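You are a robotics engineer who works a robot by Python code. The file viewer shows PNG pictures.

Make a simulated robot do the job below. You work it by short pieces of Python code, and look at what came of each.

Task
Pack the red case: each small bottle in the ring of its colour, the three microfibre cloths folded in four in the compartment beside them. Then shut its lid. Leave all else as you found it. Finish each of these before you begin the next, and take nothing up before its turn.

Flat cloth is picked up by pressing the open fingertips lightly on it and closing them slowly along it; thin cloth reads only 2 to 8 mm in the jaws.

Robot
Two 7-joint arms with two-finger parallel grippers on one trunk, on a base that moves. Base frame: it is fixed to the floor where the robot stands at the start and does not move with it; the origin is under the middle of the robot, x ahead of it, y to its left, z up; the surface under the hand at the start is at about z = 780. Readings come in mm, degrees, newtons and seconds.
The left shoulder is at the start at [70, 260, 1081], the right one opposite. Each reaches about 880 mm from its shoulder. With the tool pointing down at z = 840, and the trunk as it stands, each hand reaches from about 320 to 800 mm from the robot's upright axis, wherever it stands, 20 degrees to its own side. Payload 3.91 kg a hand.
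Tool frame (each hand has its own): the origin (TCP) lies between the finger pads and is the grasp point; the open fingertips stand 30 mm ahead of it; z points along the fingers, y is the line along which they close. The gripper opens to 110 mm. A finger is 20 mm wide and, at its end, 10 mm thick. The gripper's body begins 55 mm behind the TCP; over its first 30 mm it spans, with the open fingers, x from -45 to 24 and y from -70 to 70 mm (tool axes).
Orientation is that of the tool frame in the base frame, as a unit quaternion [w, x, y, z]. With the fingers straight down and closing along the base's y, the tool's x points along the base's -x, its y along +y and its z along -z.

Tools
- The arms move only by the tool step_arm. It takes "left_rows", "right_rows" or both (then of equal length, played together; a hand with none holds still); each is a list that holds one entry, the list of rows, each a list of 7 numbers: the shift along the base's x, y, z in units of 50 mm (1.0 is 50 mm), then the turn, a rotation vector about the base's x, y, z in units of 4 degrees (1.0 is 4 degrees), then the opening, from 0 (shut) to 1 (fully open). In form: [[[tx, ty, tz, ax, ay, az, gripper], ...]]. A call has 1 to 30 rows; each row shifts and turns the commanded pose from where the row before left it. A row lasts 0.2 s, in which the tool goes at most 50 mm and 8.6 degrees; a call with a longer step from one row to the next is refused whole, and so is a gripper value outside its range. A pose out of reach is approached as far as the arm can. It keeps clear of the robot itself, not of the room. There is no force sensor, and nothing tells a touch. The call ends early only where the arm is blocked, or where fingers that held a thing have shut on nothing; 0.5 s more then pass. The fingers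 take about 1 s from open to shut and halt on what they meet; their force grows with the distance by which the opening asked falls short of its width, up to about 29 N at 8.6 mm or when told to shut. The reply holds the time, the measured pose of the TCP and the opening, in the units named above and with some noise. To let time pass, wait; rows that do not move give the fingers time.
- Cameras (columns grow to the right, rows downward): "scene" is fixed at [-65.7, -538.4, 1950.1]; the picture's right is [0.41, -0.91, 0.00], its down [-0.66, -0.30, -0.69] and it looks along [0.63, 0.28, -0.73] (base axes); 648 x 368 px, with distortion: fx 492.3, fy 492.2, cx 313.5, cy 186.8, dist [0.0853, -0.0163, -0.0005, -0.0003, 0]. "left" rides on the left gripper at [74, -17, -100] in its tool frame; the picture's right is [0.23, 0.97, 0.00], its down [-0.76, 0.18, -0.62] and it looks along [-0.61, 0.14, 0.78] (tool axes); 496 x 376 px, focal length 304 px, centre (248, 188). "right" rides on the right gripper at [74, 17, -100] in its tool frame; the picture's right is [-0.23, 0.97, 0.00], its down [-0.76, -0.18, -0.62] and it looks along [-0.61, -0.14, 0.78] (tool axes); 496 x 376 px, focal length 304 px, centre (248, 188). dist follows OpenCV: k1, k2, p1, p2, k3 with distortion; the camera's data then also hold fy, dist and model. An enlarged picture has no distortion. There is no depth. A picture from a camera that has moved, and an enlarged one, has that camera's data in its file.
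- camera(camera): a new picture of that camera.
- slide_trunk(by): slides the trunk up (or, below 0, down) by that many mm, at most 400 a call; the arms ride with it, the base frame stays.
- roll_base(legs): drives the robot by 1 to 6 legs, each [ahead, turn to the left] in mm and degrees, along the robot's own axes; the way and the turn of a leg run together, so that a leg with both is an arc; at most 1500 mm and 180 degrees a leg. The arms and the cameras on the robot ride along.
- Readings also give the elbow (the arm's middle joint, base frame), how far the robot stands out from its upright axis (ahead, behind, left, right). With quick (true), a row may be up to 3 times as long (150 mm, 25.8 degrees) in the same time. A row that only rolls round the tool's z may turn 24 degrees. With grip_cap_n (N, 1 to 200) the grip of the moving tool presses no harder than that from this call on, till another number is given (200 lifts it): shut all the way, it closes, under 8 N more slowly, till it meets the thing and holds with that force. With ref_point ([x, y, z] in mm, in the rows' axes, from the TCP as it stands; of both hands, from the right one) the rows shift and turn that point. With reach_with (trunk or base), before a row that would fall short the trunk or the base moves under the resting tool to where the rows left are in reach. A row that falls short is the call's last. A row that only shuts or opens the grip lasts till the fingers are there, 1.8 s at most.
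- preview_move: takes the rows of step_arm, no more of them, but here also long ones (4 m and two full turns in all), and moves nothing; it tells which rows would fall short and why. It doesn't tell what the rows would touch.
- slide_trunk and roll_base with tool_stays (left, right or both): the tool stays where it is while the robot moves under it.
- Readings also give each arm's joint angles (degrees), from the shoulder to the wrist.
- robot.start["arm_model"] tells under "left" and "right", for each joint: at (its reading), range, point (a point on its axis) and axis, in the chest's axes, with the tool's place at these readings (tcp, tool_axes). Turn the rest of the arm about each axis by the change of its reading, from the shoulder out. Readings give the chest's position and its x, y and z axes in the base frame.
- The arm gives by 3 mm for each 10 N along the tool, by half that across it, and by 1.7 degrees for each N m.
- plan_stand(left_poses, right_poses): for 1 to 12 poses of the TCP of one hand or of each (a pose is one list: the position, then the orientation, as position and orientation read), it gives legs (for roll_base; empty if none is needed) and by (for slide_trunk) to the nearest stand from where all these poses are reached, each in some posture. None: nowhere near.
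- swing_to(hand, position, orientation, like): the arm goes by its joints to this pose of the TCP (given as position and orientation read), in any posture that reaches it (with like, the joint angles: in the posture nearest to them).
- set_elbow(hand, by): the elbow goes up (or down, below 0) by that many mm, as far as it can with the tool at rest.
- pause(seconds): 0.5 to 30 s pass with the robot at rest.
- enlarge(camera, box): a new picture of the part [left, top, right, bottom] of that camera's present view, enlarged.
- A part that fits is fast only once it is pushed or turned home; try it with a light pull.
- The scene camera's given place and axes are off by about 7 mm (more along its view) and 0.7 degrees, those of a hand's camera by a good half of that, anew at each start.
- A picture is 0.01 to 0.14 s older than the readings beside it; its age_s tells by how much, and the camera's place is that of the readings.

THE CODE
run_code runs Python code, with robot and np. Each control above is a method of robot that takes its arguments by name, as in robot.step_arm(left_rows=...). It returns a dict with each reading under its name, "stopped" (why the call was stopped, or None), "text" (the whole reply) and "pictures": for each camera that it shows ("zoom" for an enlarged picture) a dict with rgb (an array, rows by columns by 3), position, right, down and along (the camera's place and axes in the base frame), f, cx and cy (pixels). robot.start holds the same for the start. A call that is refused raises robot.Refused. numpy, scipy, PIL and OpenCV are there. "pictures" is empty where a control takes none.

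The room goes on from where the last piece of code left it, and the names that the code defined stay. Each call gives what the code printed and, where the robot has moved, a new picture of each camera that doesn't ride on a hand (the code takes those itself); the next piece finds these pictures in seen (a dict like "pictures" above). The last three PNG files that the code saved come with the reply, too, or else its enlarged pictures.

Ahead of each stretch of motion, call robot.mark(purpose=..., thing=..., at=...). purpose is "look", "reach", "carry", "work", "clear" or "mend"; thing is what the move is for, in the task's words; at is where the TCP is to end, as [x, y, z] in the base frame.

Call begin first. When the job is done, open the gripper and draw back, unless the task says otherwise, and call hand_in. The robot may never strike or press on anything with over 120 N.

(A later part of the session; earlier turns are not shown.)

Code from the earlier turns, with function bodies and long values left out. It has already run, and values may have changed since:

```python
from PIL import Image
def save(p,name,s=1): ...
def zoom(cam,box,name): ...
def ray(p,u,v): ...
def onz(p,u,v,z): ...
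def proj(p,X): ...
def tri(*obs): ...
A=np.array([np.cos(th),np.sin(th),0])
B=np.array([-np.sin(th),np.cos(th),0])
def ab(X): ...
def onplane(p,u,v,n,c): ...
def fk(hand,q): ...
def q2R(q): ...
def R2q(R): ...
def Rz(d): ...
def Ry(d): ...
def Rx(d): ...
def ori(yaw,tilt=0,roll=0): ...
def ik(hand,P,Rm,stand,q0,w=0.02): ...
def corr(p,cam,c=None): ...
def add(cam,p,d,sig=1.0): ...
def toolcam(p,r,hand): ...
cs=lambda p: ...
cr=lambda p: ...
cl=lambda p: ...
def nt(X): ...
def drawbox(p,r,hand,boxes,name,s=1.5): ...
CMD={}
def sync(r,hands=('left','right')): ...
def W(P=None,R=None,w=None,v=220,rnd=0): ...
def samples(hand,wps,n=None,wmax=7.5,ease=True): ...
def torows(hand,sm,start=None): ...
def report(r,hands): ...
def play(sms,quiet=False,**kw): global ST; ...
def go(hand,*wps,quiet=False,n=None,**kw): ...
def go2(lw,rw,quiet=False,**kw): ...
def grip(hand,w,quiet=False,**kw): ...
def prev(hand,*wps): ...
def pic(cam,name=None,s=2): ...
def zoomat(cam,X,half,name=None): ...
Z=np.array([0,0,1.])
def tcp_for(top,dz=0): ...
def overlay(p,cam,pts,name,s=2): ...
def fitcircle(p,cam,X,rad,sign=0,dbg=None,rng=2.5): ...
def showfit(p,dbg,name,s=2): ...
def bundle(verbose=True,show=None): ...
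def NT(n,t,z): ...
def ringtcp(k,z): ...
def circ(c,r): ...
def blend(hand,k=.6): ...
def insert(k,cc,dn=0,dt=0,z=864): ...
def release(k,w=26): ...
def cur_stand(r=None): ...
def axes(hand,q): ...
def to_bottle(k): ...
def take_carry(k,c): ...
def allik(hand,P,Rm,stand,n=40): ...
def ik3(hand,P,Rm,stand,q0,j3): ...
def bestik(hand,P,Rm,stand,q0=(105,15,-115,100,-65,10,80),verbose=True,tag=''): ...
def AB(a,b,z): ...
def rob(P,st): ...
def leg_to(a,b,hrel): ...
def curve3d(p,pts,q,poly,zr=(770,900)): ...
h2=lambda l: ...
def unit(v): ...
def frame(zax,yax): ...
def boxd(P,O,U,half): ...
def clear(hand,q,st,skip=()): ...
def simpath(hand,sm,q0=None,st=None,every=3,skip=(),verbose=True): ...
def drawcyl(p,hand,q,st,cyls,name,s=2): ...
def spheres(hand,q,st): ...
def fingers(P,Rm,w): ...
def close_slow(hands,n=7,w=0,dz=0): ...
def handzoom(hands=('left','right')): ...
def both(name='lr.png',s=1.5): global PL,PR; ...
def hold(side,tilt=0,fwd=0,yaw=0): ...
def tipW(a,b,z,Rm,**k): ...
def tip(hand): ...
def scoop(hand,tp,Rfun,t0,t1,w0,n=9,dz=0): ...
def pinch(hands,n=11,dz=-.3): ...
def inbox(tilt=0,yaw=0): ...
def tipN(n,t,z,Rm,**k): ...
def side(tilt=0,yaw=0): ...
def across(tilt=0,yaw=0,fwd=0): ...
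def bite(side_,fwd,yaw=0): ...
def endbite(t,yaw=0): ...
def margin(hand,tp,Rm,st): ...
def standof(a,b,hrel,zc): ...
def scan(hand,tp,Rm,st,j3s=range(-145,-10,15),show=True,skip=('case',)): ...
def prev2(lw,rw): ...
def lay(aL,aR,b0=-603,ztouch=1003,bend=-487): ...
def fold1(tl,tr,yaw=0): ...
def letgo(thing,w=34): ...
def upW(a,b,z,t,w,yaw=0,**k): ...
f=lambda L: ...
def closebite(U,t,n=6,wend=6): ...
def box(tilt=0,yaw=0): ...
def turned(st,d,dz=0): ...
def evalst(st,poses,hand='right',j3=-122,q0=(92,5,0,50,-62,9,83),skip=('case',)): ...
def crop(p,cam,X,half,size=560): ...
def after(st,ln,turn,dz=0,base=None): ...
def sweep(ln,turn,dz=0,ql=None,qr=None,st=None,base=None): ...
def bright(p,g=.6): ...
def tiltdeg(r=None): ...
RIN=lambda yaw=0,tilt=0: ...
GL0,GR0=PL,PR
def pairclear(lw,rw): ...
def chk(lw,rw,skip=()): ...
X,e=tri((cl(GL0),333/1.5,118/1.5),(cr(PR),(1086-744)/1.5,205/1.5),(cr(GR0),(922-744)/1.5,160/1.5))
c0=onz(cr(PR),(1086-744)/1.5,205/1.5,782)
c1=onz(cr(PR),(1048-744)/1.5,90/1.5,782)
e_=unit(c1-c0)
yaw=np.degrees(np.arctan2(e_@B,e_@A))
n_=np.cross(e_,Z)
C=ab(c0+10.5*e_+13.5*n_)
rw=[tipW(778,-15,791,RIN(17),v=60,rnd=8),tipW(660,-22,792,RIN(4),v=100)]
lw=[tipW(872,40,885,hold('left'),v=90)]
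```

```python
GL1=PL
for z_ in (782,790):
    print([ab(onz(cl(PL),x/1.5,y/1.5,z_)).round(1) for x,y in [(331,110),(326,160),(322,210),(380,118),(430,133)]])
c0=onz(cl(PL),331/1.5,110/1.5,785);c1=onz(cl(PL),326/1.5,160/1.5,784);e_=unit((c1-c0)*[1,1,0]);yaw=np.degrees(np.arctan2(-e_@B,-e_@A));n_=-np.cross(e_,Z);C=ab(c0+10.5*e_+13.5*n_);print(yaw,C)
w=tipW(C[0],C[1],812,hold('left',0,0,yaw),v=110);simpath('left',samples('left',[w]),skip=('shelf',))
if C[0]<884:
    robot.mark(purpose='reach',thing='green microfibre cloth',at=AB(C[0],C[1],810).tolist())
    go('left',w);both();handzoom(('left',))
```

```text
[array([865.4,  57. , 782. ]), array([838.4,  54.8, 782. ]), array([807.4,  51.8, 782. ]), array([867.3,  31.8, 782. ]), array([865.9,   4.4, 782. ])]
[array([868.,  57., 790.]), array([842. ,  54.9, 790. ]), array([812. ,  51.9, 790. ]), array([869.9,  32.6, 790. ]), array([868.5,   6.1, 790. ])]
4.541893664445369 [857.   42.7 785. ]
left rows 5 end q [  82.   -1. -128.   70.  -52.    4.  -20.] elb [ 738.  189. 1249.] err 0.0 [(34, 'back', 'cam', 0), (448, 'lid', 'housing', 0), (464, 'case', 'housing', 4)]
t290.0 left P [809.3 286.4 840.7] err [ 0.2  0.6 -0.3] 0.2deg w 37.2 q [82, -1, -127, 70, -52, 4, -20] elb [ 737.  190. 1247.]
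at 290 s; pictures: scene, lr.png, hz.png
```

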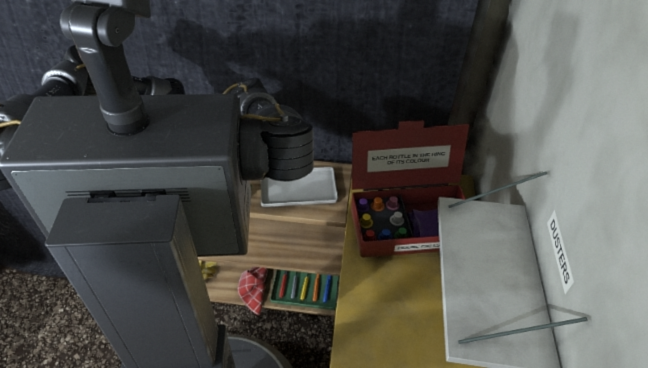

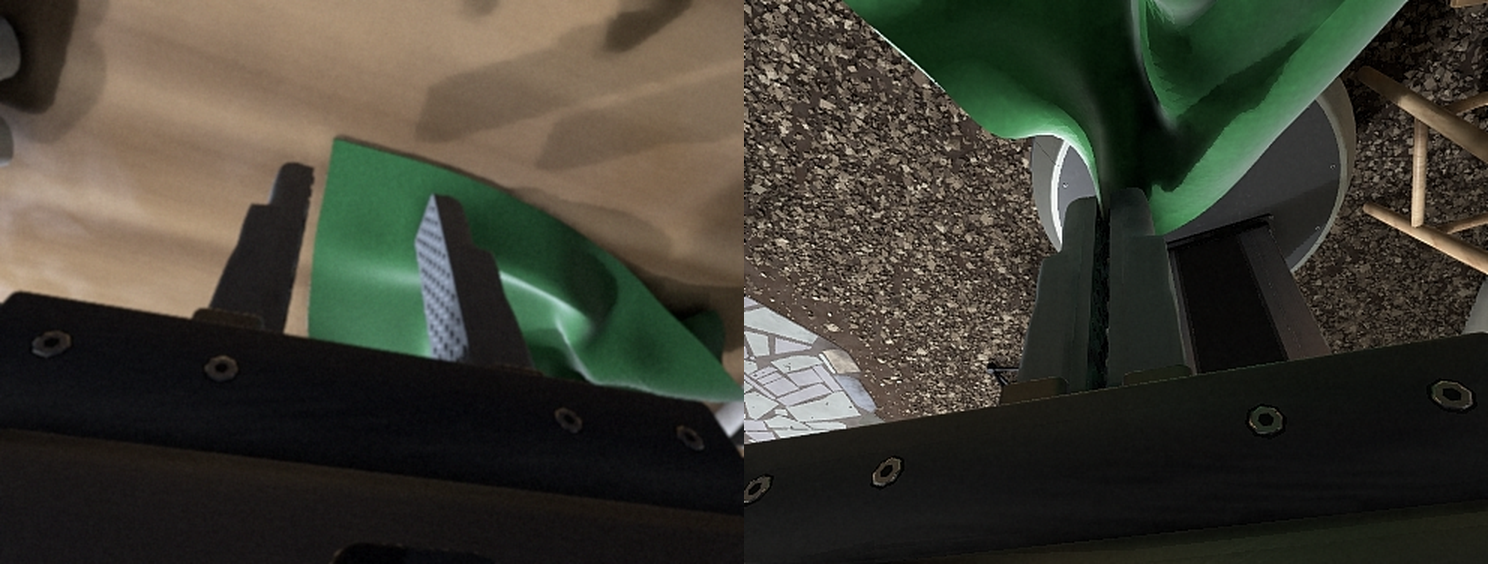

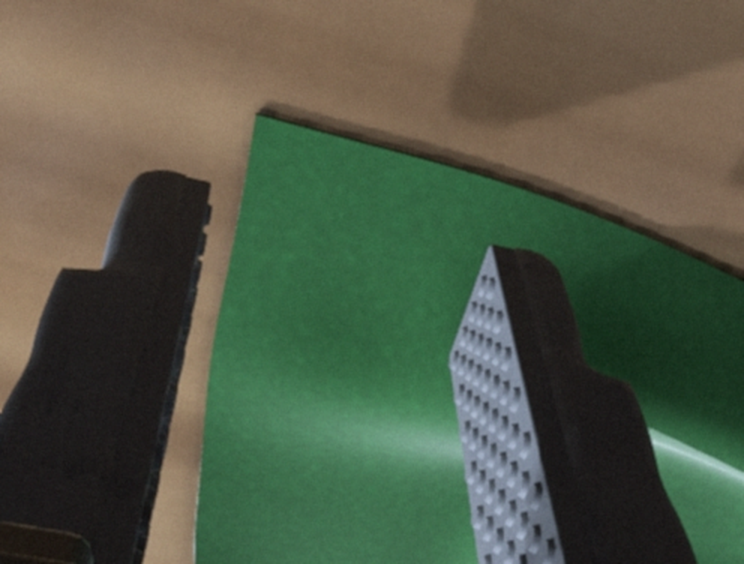

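```python
blend('left',.8)
c0=onz(cl(PL),333/1.5,139/1.5,782.3);c1=onz(cl(PL),321/1.5,205/1.5,782.3);print(ab(c0),ab(c1),ab(tri((cl(GL1),331/1.5,110/1.5),(cl(PL),333/1.5,139/1.5))[0]))
e_=unit((c1-c0)*[1,1,0]);yaw=np.degrees(np.arctan2(-e_@B,-e_@A));n_=-np.cross(e_,Z);C=ab(c0+11*e_+13.5*n_);print(yaw,C)
if np.linalg.norm(C[:2]-[857,42.7])<5:
    go('left',tipW(C[0],C[1],788,hold('left',0,0,yaw),v=70),tipW(C[0],C[1],781.2,hold('left',0,0,yaw),v=25));handzoom(('left',))
```

```text
[864.2  57.5 782.3] [836.5  55.  782.3] [868.2  57.4 791.5]
5.086241958854387 [854.4  43.1 782.3]
t291.3 left P [806.1 285.3 811.2] err [-0.4 -0.1  1. ] 0.1deg w 37.2 q [77, -2, -126, 65, -52, 2, -23] elb [ 732.  186. 1220.]
at 291 s; pictures: scene, hz.png
```

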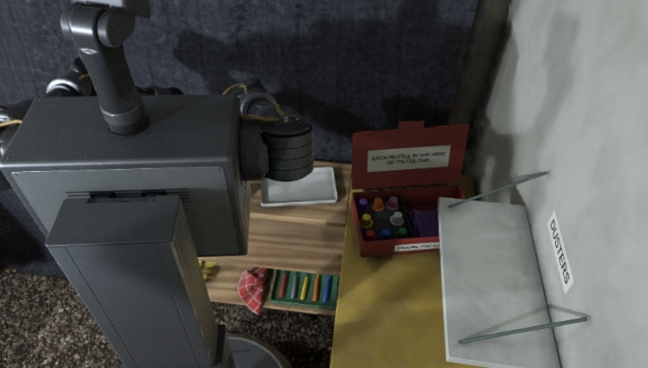

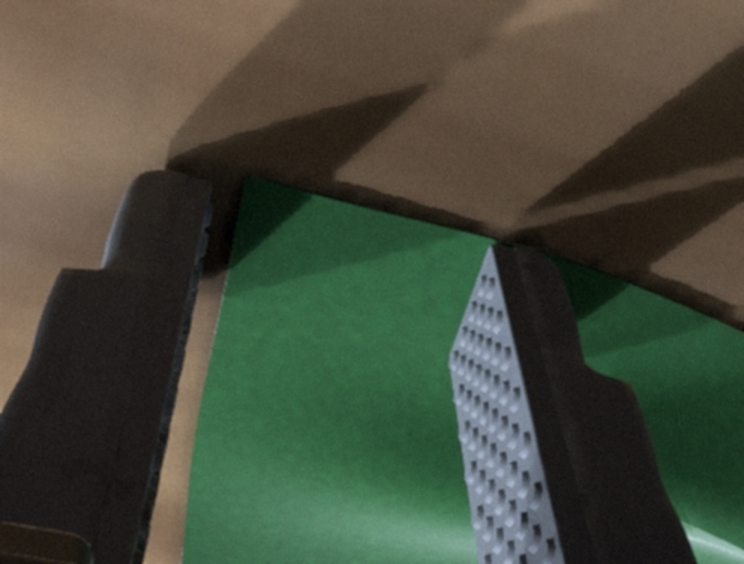

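```python
pinch(['left'],n=5,dz=0);handzoom(('left',));print(tip('left'),tip('right'),np.linalg.norm(tip('left')-tip('right')))
```

```text
t293.7 left P [806.3 285.1 811.2] err [-0.2 -0.3  1. ] 0.3deg w 2.5 q [77, -2, -126, 65, -52, 2, -23] elb [ 731.  186. 1219.]
[854.4  43.1 781.2] [660. -22. 792.] 205.28672823131564
at 294 s; pictures: scene, hz.png
```

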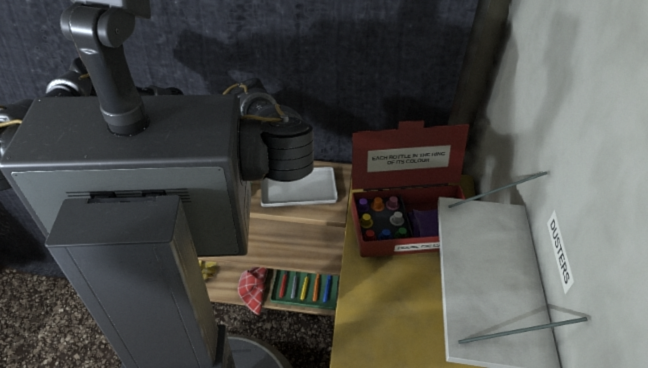

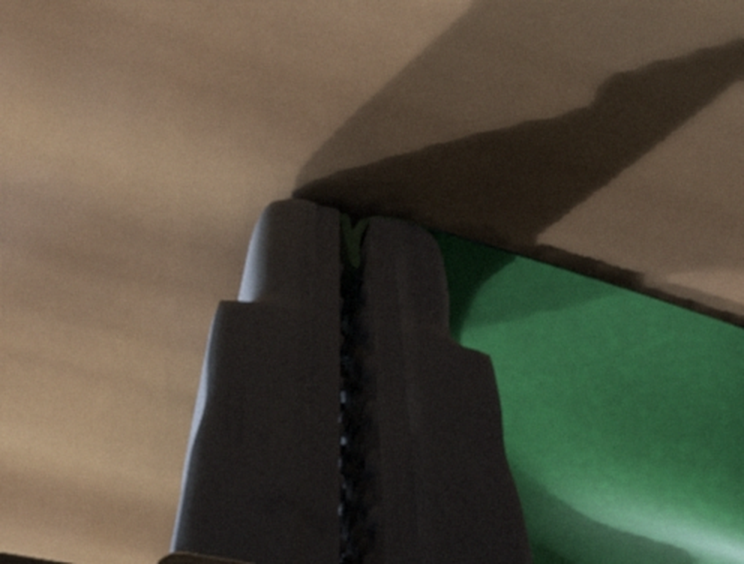

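```python
def pairway(m0,m1,th0,th1,s0,s1,yl0,yr0,n=8,v=200,zf=lambda s:s,rf=lambda s:s):
    lw=[];rw=[];m0=np.array(m0,float);m1=np.array(m1,float)
    for s in np.linspace(0,1,n+1)[1:]:
        k=rf(s);m=m0+(m1-m0)*k;m[2]=m0[2]+(m1[2]-m0[2])*zf(s);th=th0+(th1-th0)*k;d=(s0+(s1-s0)*s)/2*np.array([np.cos(np.radians(th)),np.sin(np.radians(th)),0])
        lw.append(tipW(*(m+d),hold('left',0,0,th+yl0*(1-s)),v=v));rw.append(tipW(*(m-d),RIN(th+yr0*(1-s)),v=v))
    return lw,rw
def pairplay(lw,rw,**k):
    return play({'left':[(w['P'],w['R'],CMD['left'][2]) for w in lw],'right':[(w['P'],w['R'],CMD['right'][2]) for w in rw]},**k)
stN=cur_stand();stF=after(stN,45,-101);print(ab(np.array([stF[0],stF[1],0])),stF[2]-16.6)
# where the hands must be now so as to be over the table after the turn
def backmap(X,st1,st0): return Rz(st0[2]-st1[2])@(X-[st1[0],st1[1],0])+[st0[0],st0[1],0]
m1=ab(backmap(AB(263,-575,1105),stF,stN));print(m1)
l0,r0=tip('left'),tip('right');th0=np.degrees(np.arctan2(*(l0-r0)[[1,0]]))
sm_=lambda s:s*s*(3-2*s)
lw,rw=pairway((l0+r0)/2,m1,th0,101,205,213,5-th0,4-th0,n=22,zf=lambda s:np.interp(s,[0,.05,.6,1],[0,.025,.72,1]),rf=lambda s:sm_(np.clip((s-.1)/.9,0,1)))
sl=[(w['P'],w['R'],0) for w in lw];sr=[(w['P'],w['R'],0) for w in rw]
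ql=simpath('left',sl,skip=('shelf',));qr=simpath('right',sr,skip=('shelf',));print(sweep(45,-101,0,ql,qr))
print(robot.preview_move(left_rows=[torows('left',sl)],right_rows=[torows('right',sr)])['text'],np.abs(np.array(torows('left',sl))).max(0))
for hand,tp,Rm,q0 in [('left',(370,-603,1011),hold('left'),(120,0,0,100,-55,0,110)),('right',(157,-603,1011),RIN(),(120,0,0,100,-55,0,-60)),('left',(370,-487,888),hold('left'),(100,0,0,110,-55,0,110)),('right',(157,-487,888),RIN(),(100,0,0,110,-55,0,-60)),('left',(370,-590,791),hold('left'),(90,0,0,90,-55,0,110)),('right',(157,-590,791),RIN(),(90,0,0,90,-55,0,-60)),('right',(370,-550,781),across(0),(90,0,0,90,-55,0,20)),('right',(154,-550,752),endbite(58),(65,52,0,89,-7,34,-50))]:
    q,e,m,pts=ik3(hand,AB(*tp)-29*Rm[:,2],Rm,stF,np.array(q0,float),-120);print(hand,tp,q.round(),round(e),round(m),clear(hand,q,stF,('table',))[0])
```

```text
[ 369.1 -139.1    0. ] -91.05544728974138
[ 790.3 -132.6 1105. ]
left rows 22 end q [105.   2. -93. 106. -84.  14. 105.] elb [ 730.  206. 1416.] err 0.0 [(51, 'back', 'cam', 0), (424, 'lid', 'housing', 17), (462, 'case', 'housing', 0)]
right rows 22 end q [ 110.   32. -101.  124.  -80.   14.  -89.] elb [ 800. -473. 1431.] err 0.0 [(112, 'back', 'elbow', 11), (226, 'lid', 'housing', 16), (297, 'tab', 'elbow', 15), (348, 'case', 'elbow', 0)]
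[(84, 'back', 'elbow'), (78, 'wallshelf', 'housing')]
every row is in reach [0.1 0.2 0.4 0.  0.  1.7 0. ]
left (370, -603, 1011) [ 108.   -3. -120.  101.  -57.   13.  103.] 0 20 (17, 'wallshelf', 'housing')
right (157, -603, 1011) [ 107.   27. -120.  116.  -64.    4.  -95.] 0 20 (24, 'wallshelf', 'housing')
left (370, -487, 888) [  88.   -7. -120.  111.  -62.  -12.  116.] 0 16 (140, 'wallshelf', 'J5')
right (157, -487, 888) [  85.   28. -120.  128.  -66.  -23.  -84.] 0 16 (126, 'wallshelf', 'J5')
left (370, -590, 791) [  75.   -4. -120.   78.  -59.   -9.   85.] 0 19 (24, 'wallshelf', 'J5')
right (157, -590, 791) [  76.   24. -120.   95.  -55.  -15. -112.] 0 27 (34, 'wallshelf', 'J5')
right (370, -550, 781) [  73.   -6. -120.   82.  -60.  -13.   -2.] 0 17 (60, 'wallshelf', 'J5')
right (154, -550, 752) [  54.   43. -120.   75.    2.   37.  -51.] 0 27 (219, 'wall', 'cam')
at 294 s; pictures: scene
```

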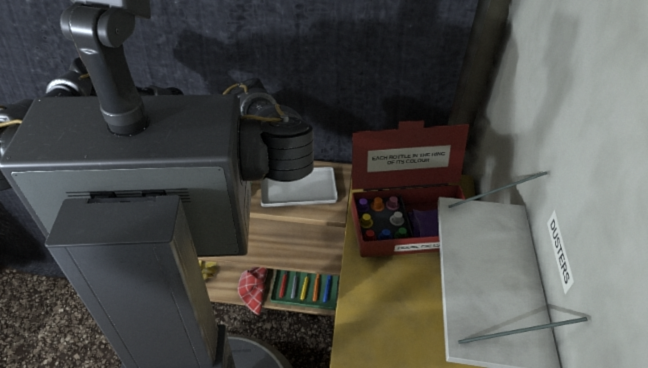

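```python
robot.mark(purpose='carry',thing='green microfibre cloth',at=AB(370,-487,917).tolist())
pairplay(lw,rw);both();print(sweep(45,-101),tiltdeg())
```

```text
t298.6 left P [ 745.9  193.3 1134. ] err [0.  0.2 0. ] 0.4deg w 2.4 q [114, 1, -105, 107, -69, 19, 108] elb [ 715.  196. 1468.]
t298.6 right P [ 844.1    3.9 1134.1] err [-0.5 -0.4  0.1] 0.1deg w 2.5 q [117, 30, -112, 125, -70, 15, -88] elb [ 789. -466. 1467.]
[(94, 'wallshelf', 'housing'), (78, 'wallshelf', 'housing')] [0. 0.]
at 299 s; pictures: scene, lr.png
```

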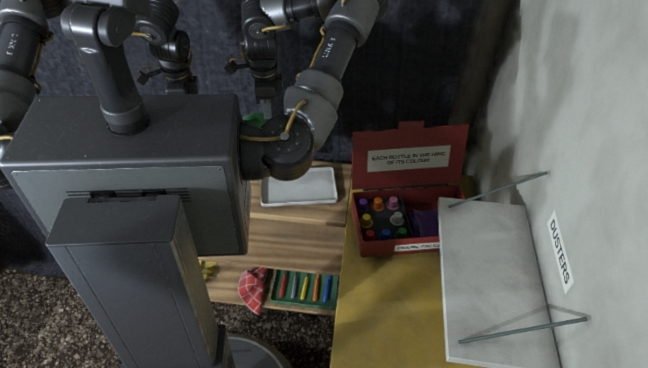

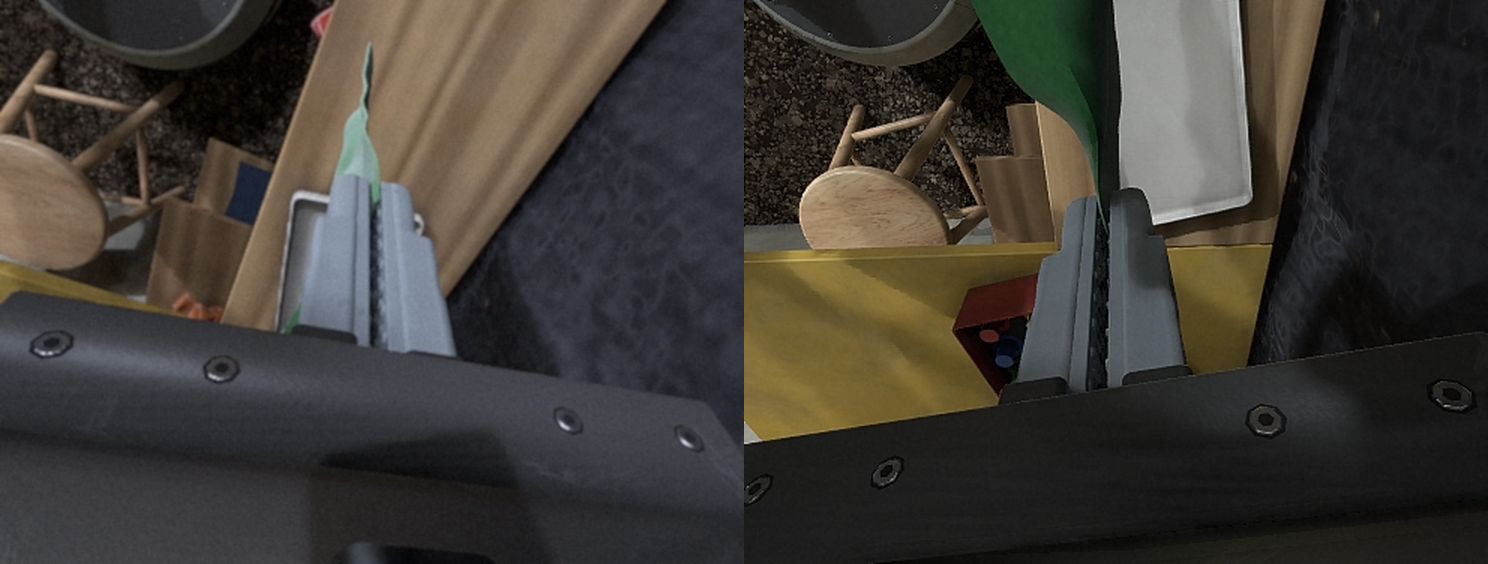

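```python
z=robot.enlarge(camera='left',box=[90,100,230,230])['pictures']['zoom'];bright(z,.8).resize((992,int(992*z['rgb'].shape[0]/z['rgb'].shape[1])),Image.LANCZOS).save('z.png')
print([ab(onz(cl(PL),198/1.5,308/1.5,z_)).round() for z_ in (200,400,500,600)])
```

```text
[array([  647., -1020.,   200.]), array([ 665., -816.,  400.]), array([ 674., -714.,  500.]), array([ 683., -612.,  600.])]
at 300 s; pictures: z.png
```

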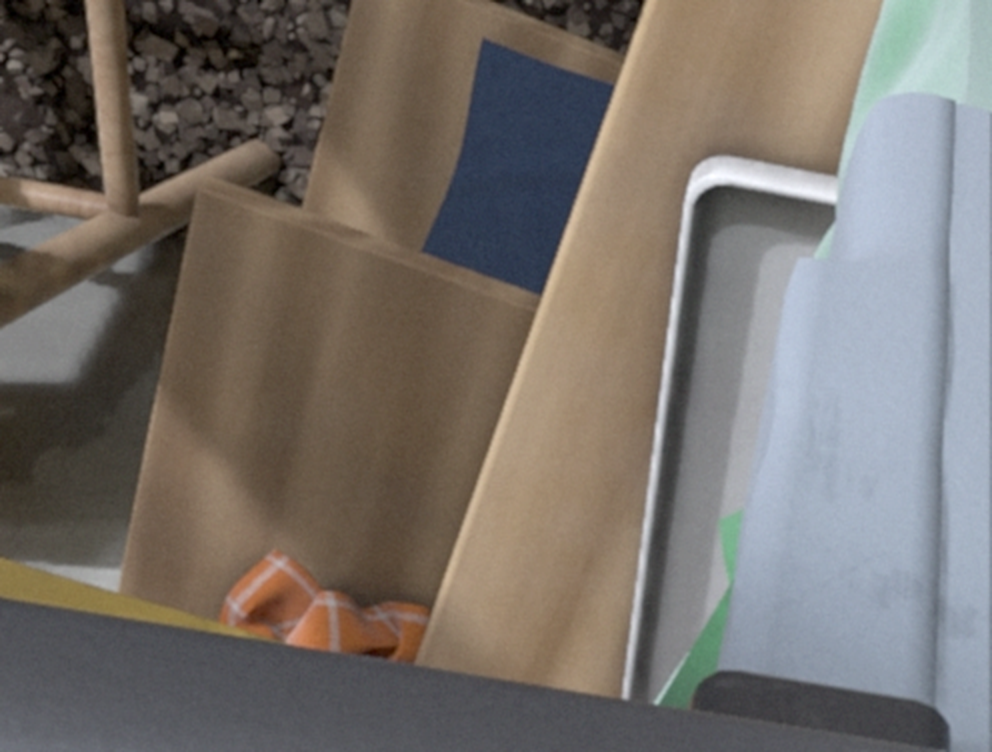

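```python
BL=PL
ST=robot.roll_base(legs=[[45,-101]]);sync(ST);print(tiltdeg(),ab(np.r_[ST['robot x, y, heading'][:2],0]),ST['robot x, y, heading'][2]-16.6,tip('left'),tip('right'),ST['left_width'],ST['right_width']);both()
```

```text
[ 0.  -0.1] [ 373.8 -139.6    0. ] -88.19999999999999 [ 397.8 -572.5 1104.4] [ 184.6 -583.7 1104.6] 2.5 2.5
at 305 s; pictures: scene, lr.png
```

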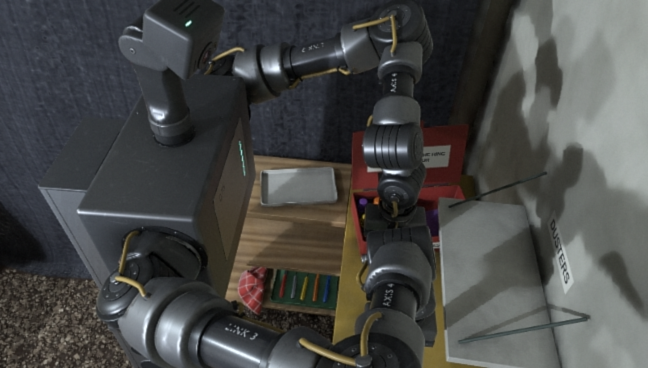

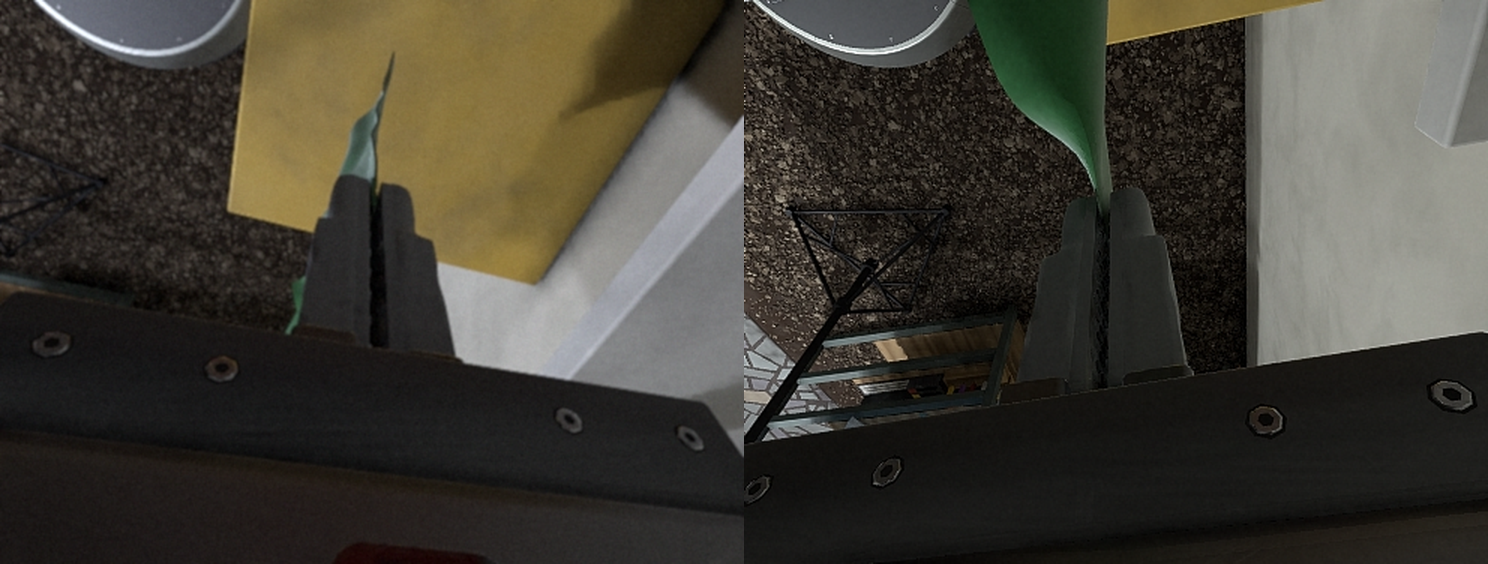

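```python
both()
for a_ in (402,408,414): print(ab(onplane(cl(PL),393/1.5,52/1.5,A,a_)).round())
z=robot.enlarge(camera='left',box=[190,0,330,140])['pictures']['zoom'];bright(z,.8).save('z.png')
```

```text
[ 402. -589.  879.]
[ 408. -586.  911.]
[ 414. -583.  944.]
at 307 s; pictures: lr.png, z.png
```

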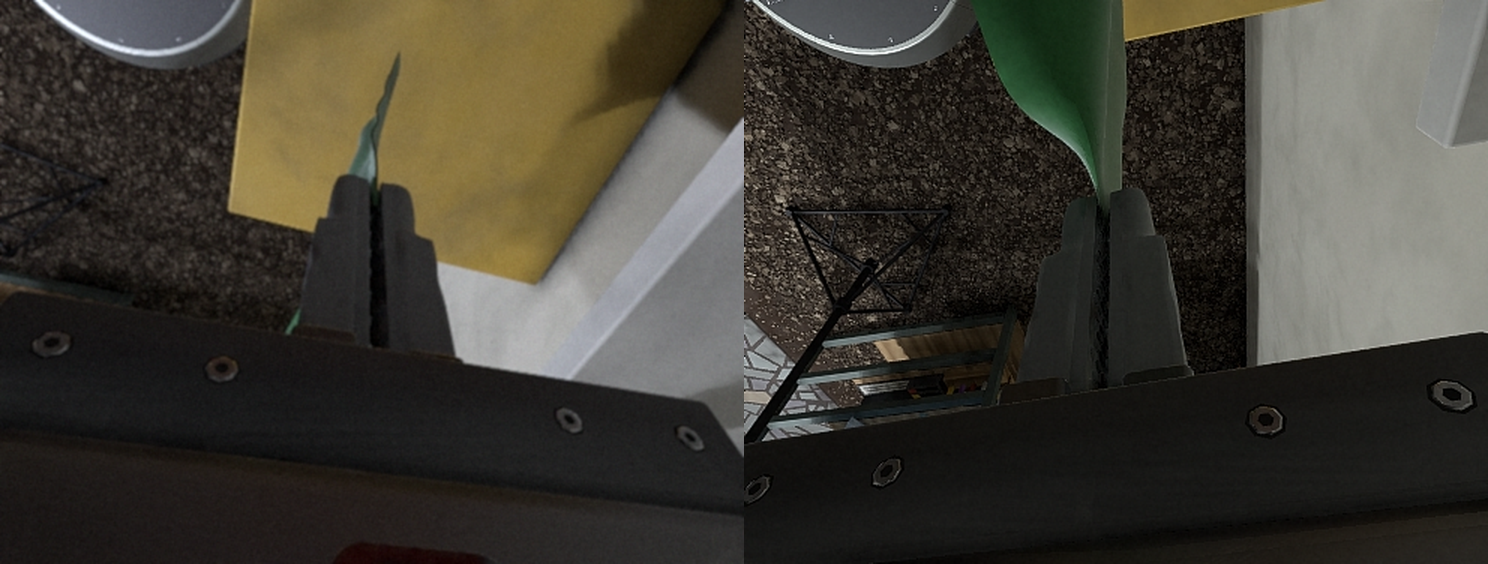

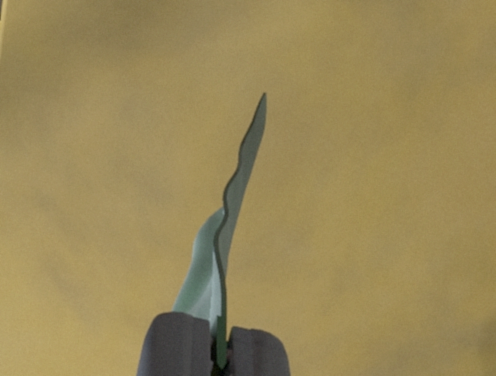

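```python
def lay2(aL,aR,RL,RR,b0=-598,ztouch=995,bend=-487,zend=885):
    mk=lambda a,Rm:[tipW(a,b0,ztouch+10,Rm,v=110,rnd=8),tipW(a,b0+8,ztouch-6,Rm,v=50,rnd=6),tipW(a,b0+38,ztouch-20,Rm,v=70,rnd=15),tipW(a,bend,zend,Rm,v=100)]
    lw=mk(aL,RL);rw=mk(aR,RR)
    simpath('left',samples('left',lw));simpath('right',samples('right',rw));go2(lw,rw)
lay2(370,157,hold('left'),RIN());both();print(tiltdeg())
```

```text
left rows 16 end q [  89.  -10. -121.  107.  -61.  -10.  113.] elb [ 556. -570. 1296.] err 0.0 [(24, 'wallshelf', 'housing', 4), (105, 'rod2', 'housing', 5), (121, 'rod1', 'cam', 5), (186, 'table', 'housing', 15)]
right rows 16 end q [  87.   30. -125.  130.  -62.  -25.  -84.] elb [ -41. -560. 1286.] err 0.0 [(28, 'wallshelf', 'housing', 4), (41, 'rod2', 'housing', 4), (186, 'table', 'housing', 15), (211, 'wall', 'housing', 4)]
t310.3 left P [ 493.2 -359.7  914. ] err [-0.5  1.3  0. ] 0.3deg w 2.5 q [88, -10, -120, 107, -61, -10, 113] elb [ 557. -569. 1296.]
t310.3 right P [ 289.7 -420.6  914.4] err [0.1 1.3 0.4] 0.2deg w 2.5 q [87, 30, -125, 130, -62, -25, -83] elb [ -40. -560. 1286.]
[-0. -0.]
at 310 s; pictures: scene, lr.png
```

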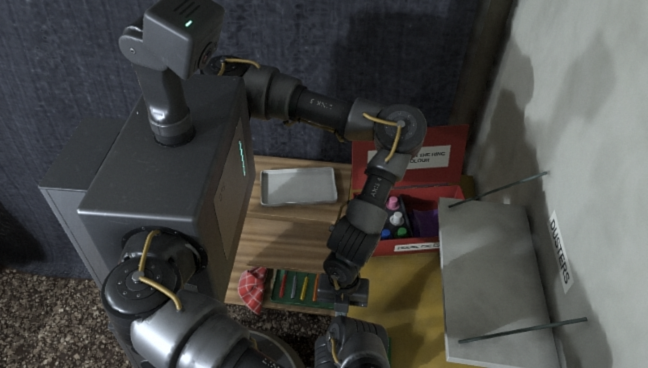

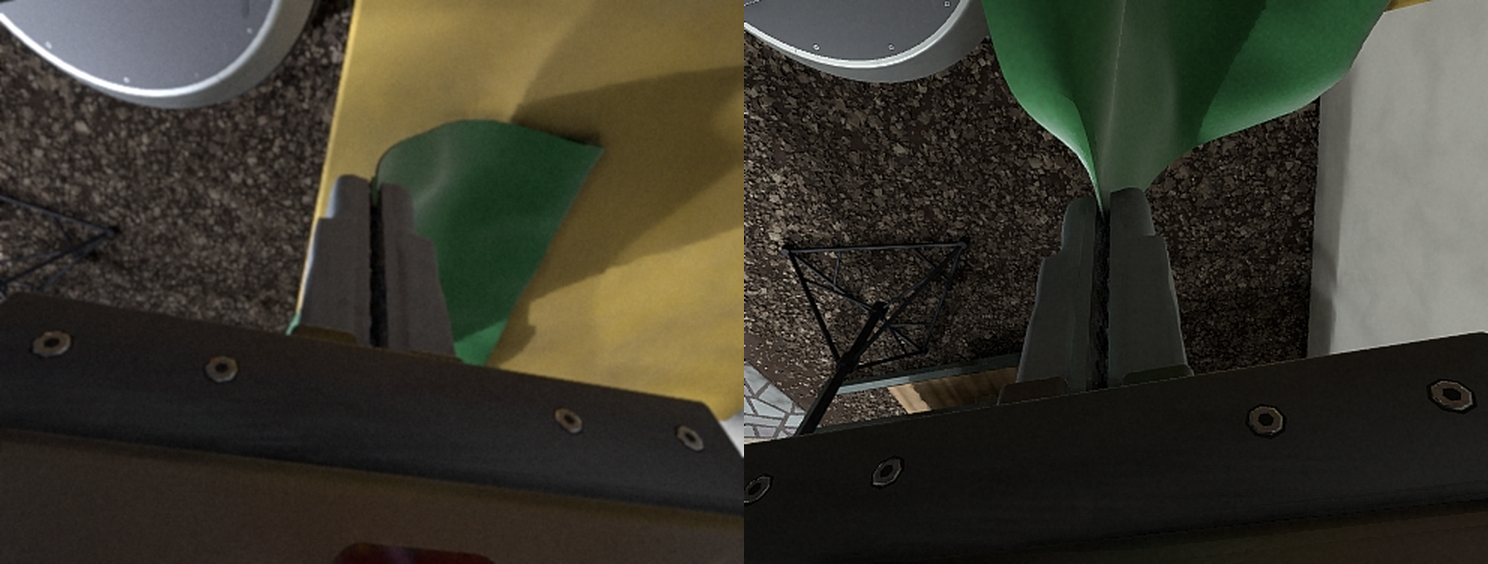

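```python
blend('left',1.);blend('right',1.)
for z_ in (782,788): print([ab(onz(cl(PL),x/1.5,y/1.5,z_)).round(1) for x,y in [(602,147),(560,222),(520,297),(487,362),(545,133),(490,121)]])
print([ab(onz(cr(PR),(x-744)/1.5,y/1.5,782)).round(1) for x,y in [(1388,5),(1352,68),(1305,104)]])
z=robot.enlarge(camera='right',box=[330,0,470,106])['pictures']['zoom'];bright(z,.8).save('z.png')
z=robot.enlarge(camera='left',box=[250,60,430,250])['pictures']['zoom'];bright(z,.8).save('a.png')
```

```text
[array([ 377.4, -613.7,  782. ]), array([ 329.7, -614.3,  782. ]), array([ 269.4, -616.3,  782. ]), array([ 202.5, -619.9,  782. ]), array([ 377.3, -580.4,  782. ]), array([ 376.5, -549.8,  782. ])]
[array([ 379.1, -610. ,  788. ]), array([ 332.5, -610.6,  788. ]), array([ 273.8, -612.6,  788. ]), array([ 208.6, -616.1,  788. ]), array([ 379. , -577.6,  788. ]), array([ 378.2, -547.7,  788. ])]
[array([ 175.3, -612.9,  782. ]), array([ 152.3, -599.9,  782. ]), array([ 140.4, -578.9,  782. ])]
at 310 s; pictures: z.png, a.png
```

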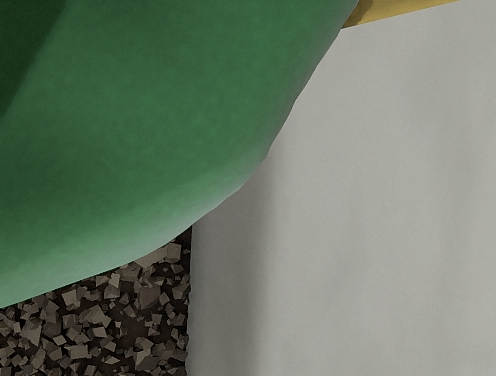

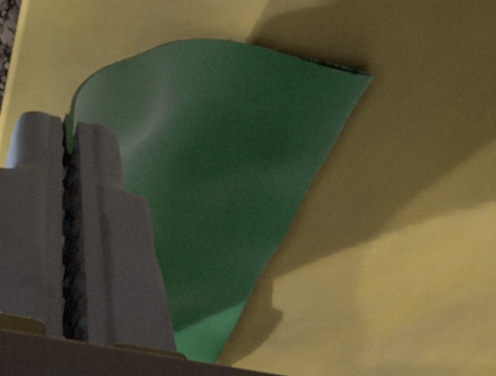

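```python
def fold2h(tl,tr,RL2,RR2):
    l0=tip('left');r0=tip('right')
    mid=lambda p0,p1:((p0[0]+p1[0])/2,p0[1]+.6*(p1[1]-p0[1]),p0[2]+.36*(p1[2]-p0[2]))
    lw=[tipW(*mid(l0,tl),RL2,v=100,rnd=40),tipW(*tl,RL2,v=80)];rw=[tipW(*mid(r0,tr),RR2,v=100,rnd=40),tipW(*tr,RR2,v=80)]
    simpath('left',samples('left',lw));simpath('right',samples('right',rw));go2(lw,rw)
robot.mark(purpose='work',thing='green microfibre cloth',at=AB(367,-585,820).tolist())
fold2h((367,-585,791),(154,-587.5,791),hold('left',0,0,.5),RIN(.5));both()
```

```text
left rows 9 end q [  79.  -12. -129.   76.  -52.   -2.   89.] elb [ 548. -557. 1232.] err 0.0 [(39, 'wallshelf', 'J5', 8), (92, 'table', 'housing', 8), (100, 'rod1', 'fore', 8), (145, 'rod2', 'J5', 3)]
right rows 10 end q [  78.   28. -125.   99.  -51.  -16. -110.] elb [ -26. -556. 1234.] err 0.0 [(36, 'wallshelf', 'J5', 9), (55, 'rod2', 'J5', 8), (92, 'table', 'housing', 9)]
t312.8 left P [ 519.6 -456.2  820.4] err [ 0.8 -0.4  0.4] 0.1deg w 2.5 q [76, -9, -122, 74, -58, -6, 84] elb [ 562. -555. 1214.]
t312.8 right P [ 315.2 -518.8  819.9] err [-0.2  0.2 -0.1] 0.5deg w 2.5 q [78, 28, -124, 99, -52, -17, -110] elb [ -27. -554. 1232.]
at 313 s; pictures: scene, lr.png
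```

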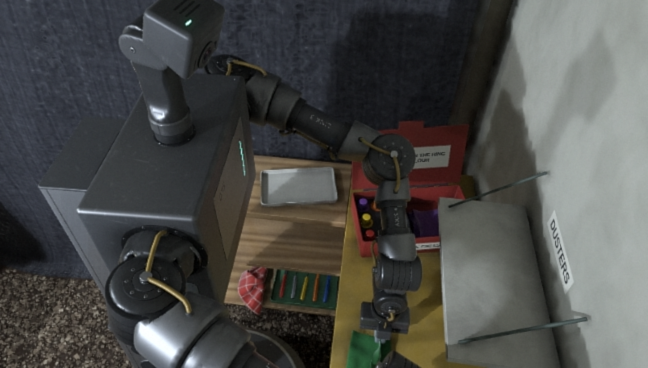

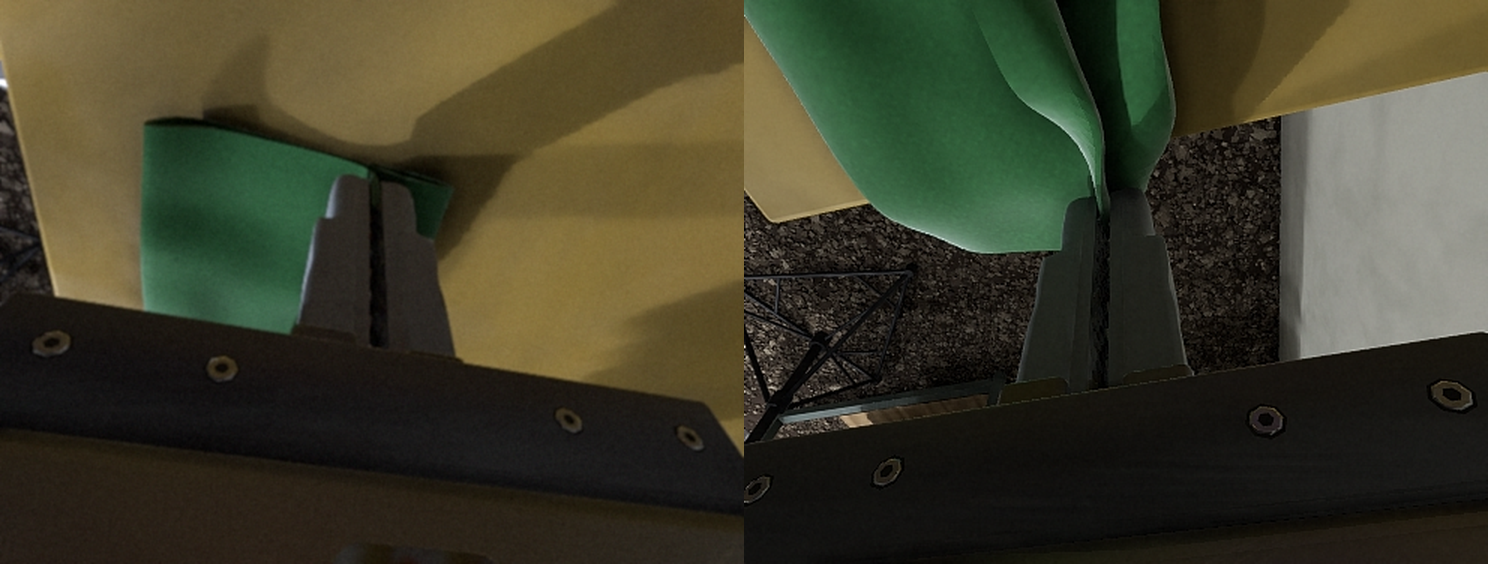

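```python
print([ab(onz(cl(PL),x/1.5,y/1.5,783)).round(1) for x,y in [(453,187),(146,122)]])
letgo('green microfibre cloth');both()
```

```text
[array([ 376.9, -614.5,  783. ]), array([ 374.8, -514.6,  783. ])]
t314.8 left P [ 519.5 -456.2  875.7] err [ 0.7 -0.4  0.7] 0.3deg w 43.2 q [81, -7, -117, 82, -63, -6, 89] elb [ 575. -566. 1251.]
t314.8 right P [ 314.9 -519.8  875.2] err [-0.5 -0.8  0.2] 0.1deg w 43.6 q [85, 30, -123, 106, -56, -14, -105] elb [ -38. -558. 1273.]
at 315 s; pictures: scene, lr.png
```

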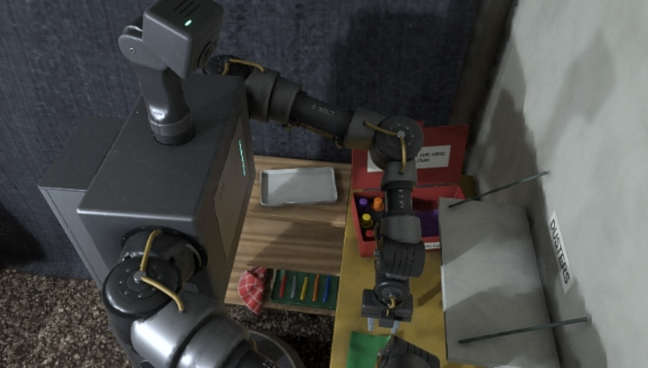

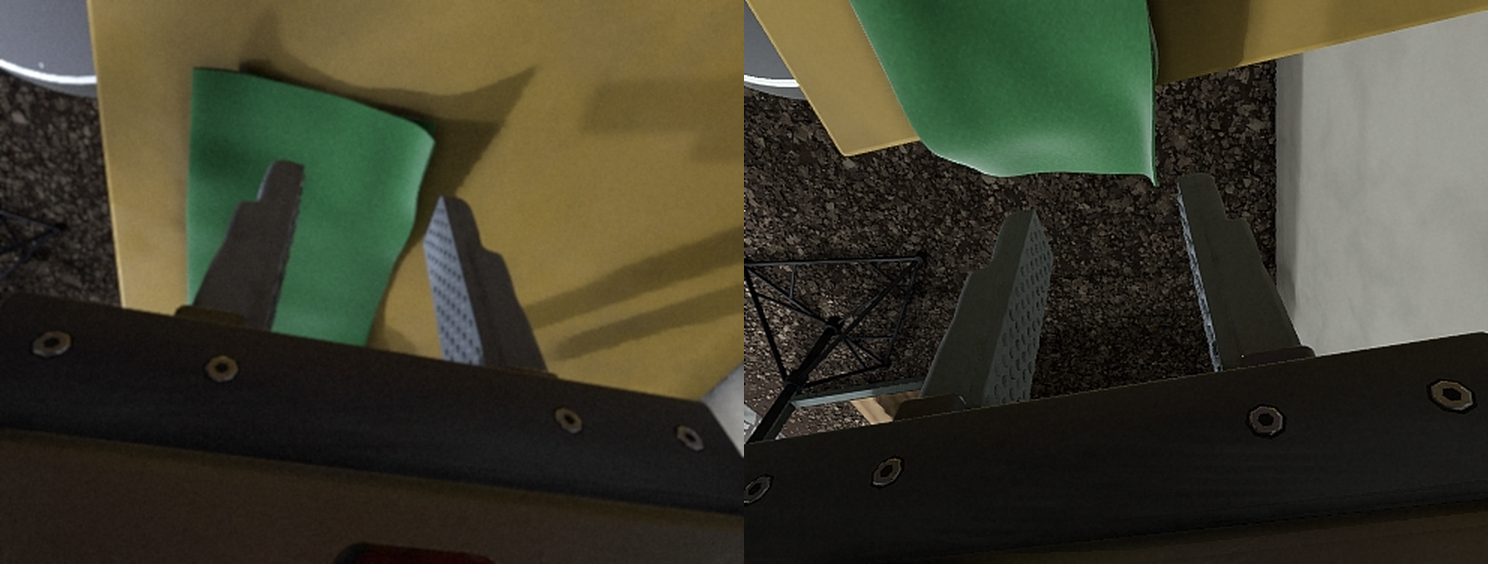

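```python
GL2,GR2=PL,PR
for z_ in (783,792): print([ab(onz(cl(PL),x/1.5,y/1.5,z_)).round(1) for x,y in [(194,68),(250,77),(330,93),(425,126),(435,140),(415,230),(365,343),(188,200),(190,300)]])
for z_ in (775,783,792): print([ab(onz(cr(PR),(x-744)/1.5,y/1.5,z_)).round(1) for x,y in [(853,3),(920,140),(938,157),(995,177),(1080,173),(1155,186),(1150,10)]])
print('table corner',ab(onz(cr(PR),(846-744)/1.5,156/1.5,781)),ab(onz(cr(PR),(1400-744)/1.5,28/1.5,781)))
z=zoomat('scene',AB(340,-560,785),45);bright(z,.8).resize((1296,744),Image.LANCZOS).save('z.png');ZS=z
z=robot.enlarge(camera='left',box=[110,20,320,179])['pictures']['zoom'];bright(z,.8).resize((992,752),Image.LANCZOS).save('a.png')
```

```text
[array([ 376.6, -512.8,  783. ]), array([ 378.6, -534.8,  783. ]), array([ 380.3, -567.4,  783. ]), array([ 376.7, -609.9,  783. ]), array([ 371.8, -616.2,  783. ]), array([ 325.1, -621.6,  783. ]), array([ 239.4, -616.1,  783. ]), array([ 315. , -510.4,  783. ]), array([ 249.8, -511.4,  783. ])]
[array([ 379.4, -515.4,  792. ]), array([ 381.3, -536.4,  792. ]), array([ 383. , -567.5,  792. ]), array([ 379.5, -608.1,  792. ]), array([ 374.9, -614. ,  792. ]), array([ 330.3, -619.2,  792. ]), array([ 248.6, -614. ,  792. ]), array([ 320.7, -513.1,  792. ]), array([ 258.5, -514.1,  792. ])]
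[array([ 224.4, -506.2,  775. ]), array([ 171.4, -505.5,  775. ]), array([ 162.4, -509.6,  775. ]), array([ 147.5, -531. ,  775. ]), array([ 140.7, -570.1,  775. ]), array([ 126.5, -602.8,  775. ]), array([ 198. , -613.1,  775. ])]
[array([ 224.5, -510.3,  783. ]), array([ 173.6, -509.6,  783. ]), array([ 165. , -513.5,  783. ]), array([ 150.7, -534.1,  783. ]), array([ 144.2, -571.5,  783. ]), array([ 130.6, -602.9,  783. ]), array([ 199.1, -612.8,  783. ])]
[array([ 224.6, -514.9,  792. ]), array([ 176.1, -514.2,  792. ]), array([ 167.9, -518. ,  792. ]), array([ 154.3, -537.5,  792. ]), array([ 148.1, -573.2,  792. ]), array([ 135.2, -603.1,  792. ]), array([ 200.4, -612.5,  792. ])]
table corner [ 173.6 -473.6  781. ] [ 172.7 -702.3  781. ]
at 315 s; pictures: z.png, a.png
```

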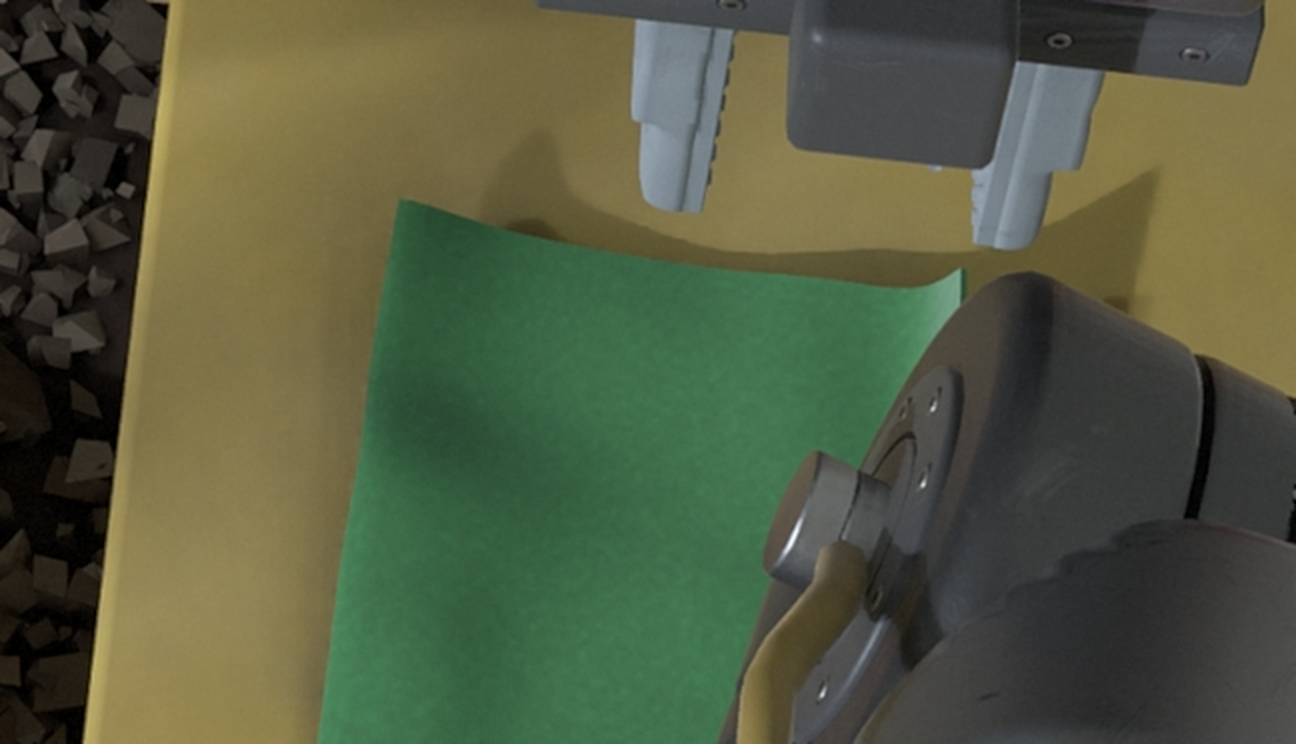

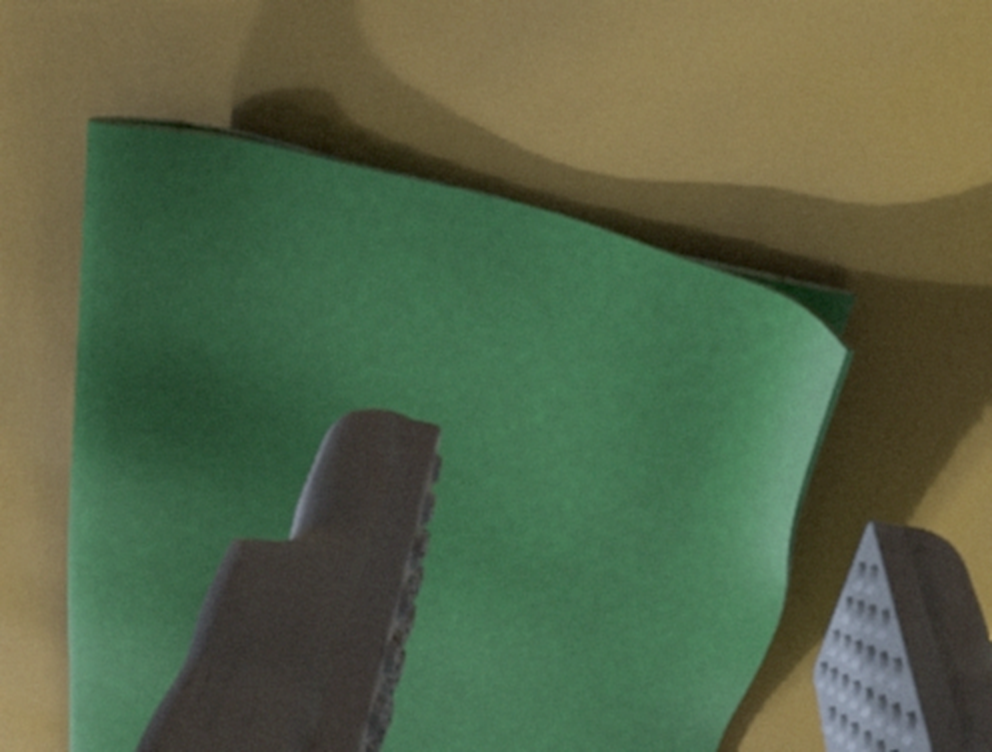

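```python
st=cur_stand();bx,by,bh=ST['robot x, y, heading']
for tp in [(480,-480,1000),(500,-520,1000),(470,-450,1020),(480,-500,1060),(520,-560,1000),(500,-480,930)]:
    q,e,m,pts=ik3('left',AB(*tp)+29*Z,hold('left'),st,np.array(ST['left_joint angles']),-118);print(tp,q.round(),round(m),np.linalg.norm(pts[3][:2]-[bx,by]).round(),sweep(0,50,0,q)[0])
lw=[tipW(440,-545,930,hold('left'),v=200,rnd=40),tipW(485,-495,1010,hold('left'),w=36,v=160)]
rw=[tipW(250,-566,865,Rz(-50)@RIN(),w=44,v=150,rnd=40),tipW(360,-563,815,across(0,0),v=120)]
chk(lw,rw)
```

```text
(480, -480, 1000) [ 106.    6. -118.  133.  -60.   -5.  119.] 11 514.0 (56, 'back', 'elbow')
(500, -520, 1000) [ 106.   12. -118.  127.  -61.   -2.  109.] 17 534.0 (34, 'back', 'elbow')
(470, -450, 1020) [ 112.    1. -118.  138.  -56.   -4.  128.] 6 489.0 (82, 'back', 'elbow')
(480, -500, 1060) [ 118.    8. -118.  132.  -55.    6.  117.] 12 498.0 (68, 'back', 'elbow')
(520, -560, 1000) [ 105.   16. -118.  120.  -63.    1.   99.] 21 548.0 (20, 'back', 'elbow')
(500, -480, 930) [  92.   10. -118.  128.  -66.  -15.  112.] 16 538.0 (33, 'back', 'elbow')
left rows 8 end q [ 101.   11. -108.  131.  -71.   -2.  116.] elb [ 694. -569. 1382.] err 0.0 [(50, 'wallshelf', 'J5', 0), (107, 'rod1', 'fore', 0), (136, 'rod2', 'J5', 0), (240, 'wall', 'elbow', 6)]
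right rows 14 end q [  72.    2. -109.   88.  -69.  -17.   -2.] elb [ 142. -572. 1195.] err 0.0 [(35, 'wallshelf', 'J5', 1), (43, 'rod2', 'J5', 2), (116, 'table', 'housing', 13)]
pair (43, 'housing', 'J5', 13)
at 315 s; pictures: none, as the robot has not moved
```

```python
lw=[tipW(450,-540,935,hold('left'),v=200,rnd=40),tipW(484,-482,1015,hold('left'),w=36,v=130)]
print(pairclear(lw,rw));prev2(lw,rw)
robot.mark(purpose='reach',thing='green microfibre cloth',at=AB(360,-563,811).tolist())
go2(lw,rw);both();handzoom(('right',))
```

```text
(47, 'housing', 'J5', 13)
every row is in reach
t318.3 left P [ 601.8 -324.3 1044.2] err [ 0.3 -0.7  0.2] 0.3deg w 36.1 q [103, 10, -109, 134, -69, -2, 120] elb [ 685. -567. 1395.]
t318.3 right P [ 505.2 -436.8  843.8] err [-0.6 -0.1 -0.2] 0.3deg w 43.6 q [72, 2, -109, 88, -70, -17, -2] elb [ 142. -573. 1195.]
at 318 s; pictures: scene, lr.png, hz.png
```

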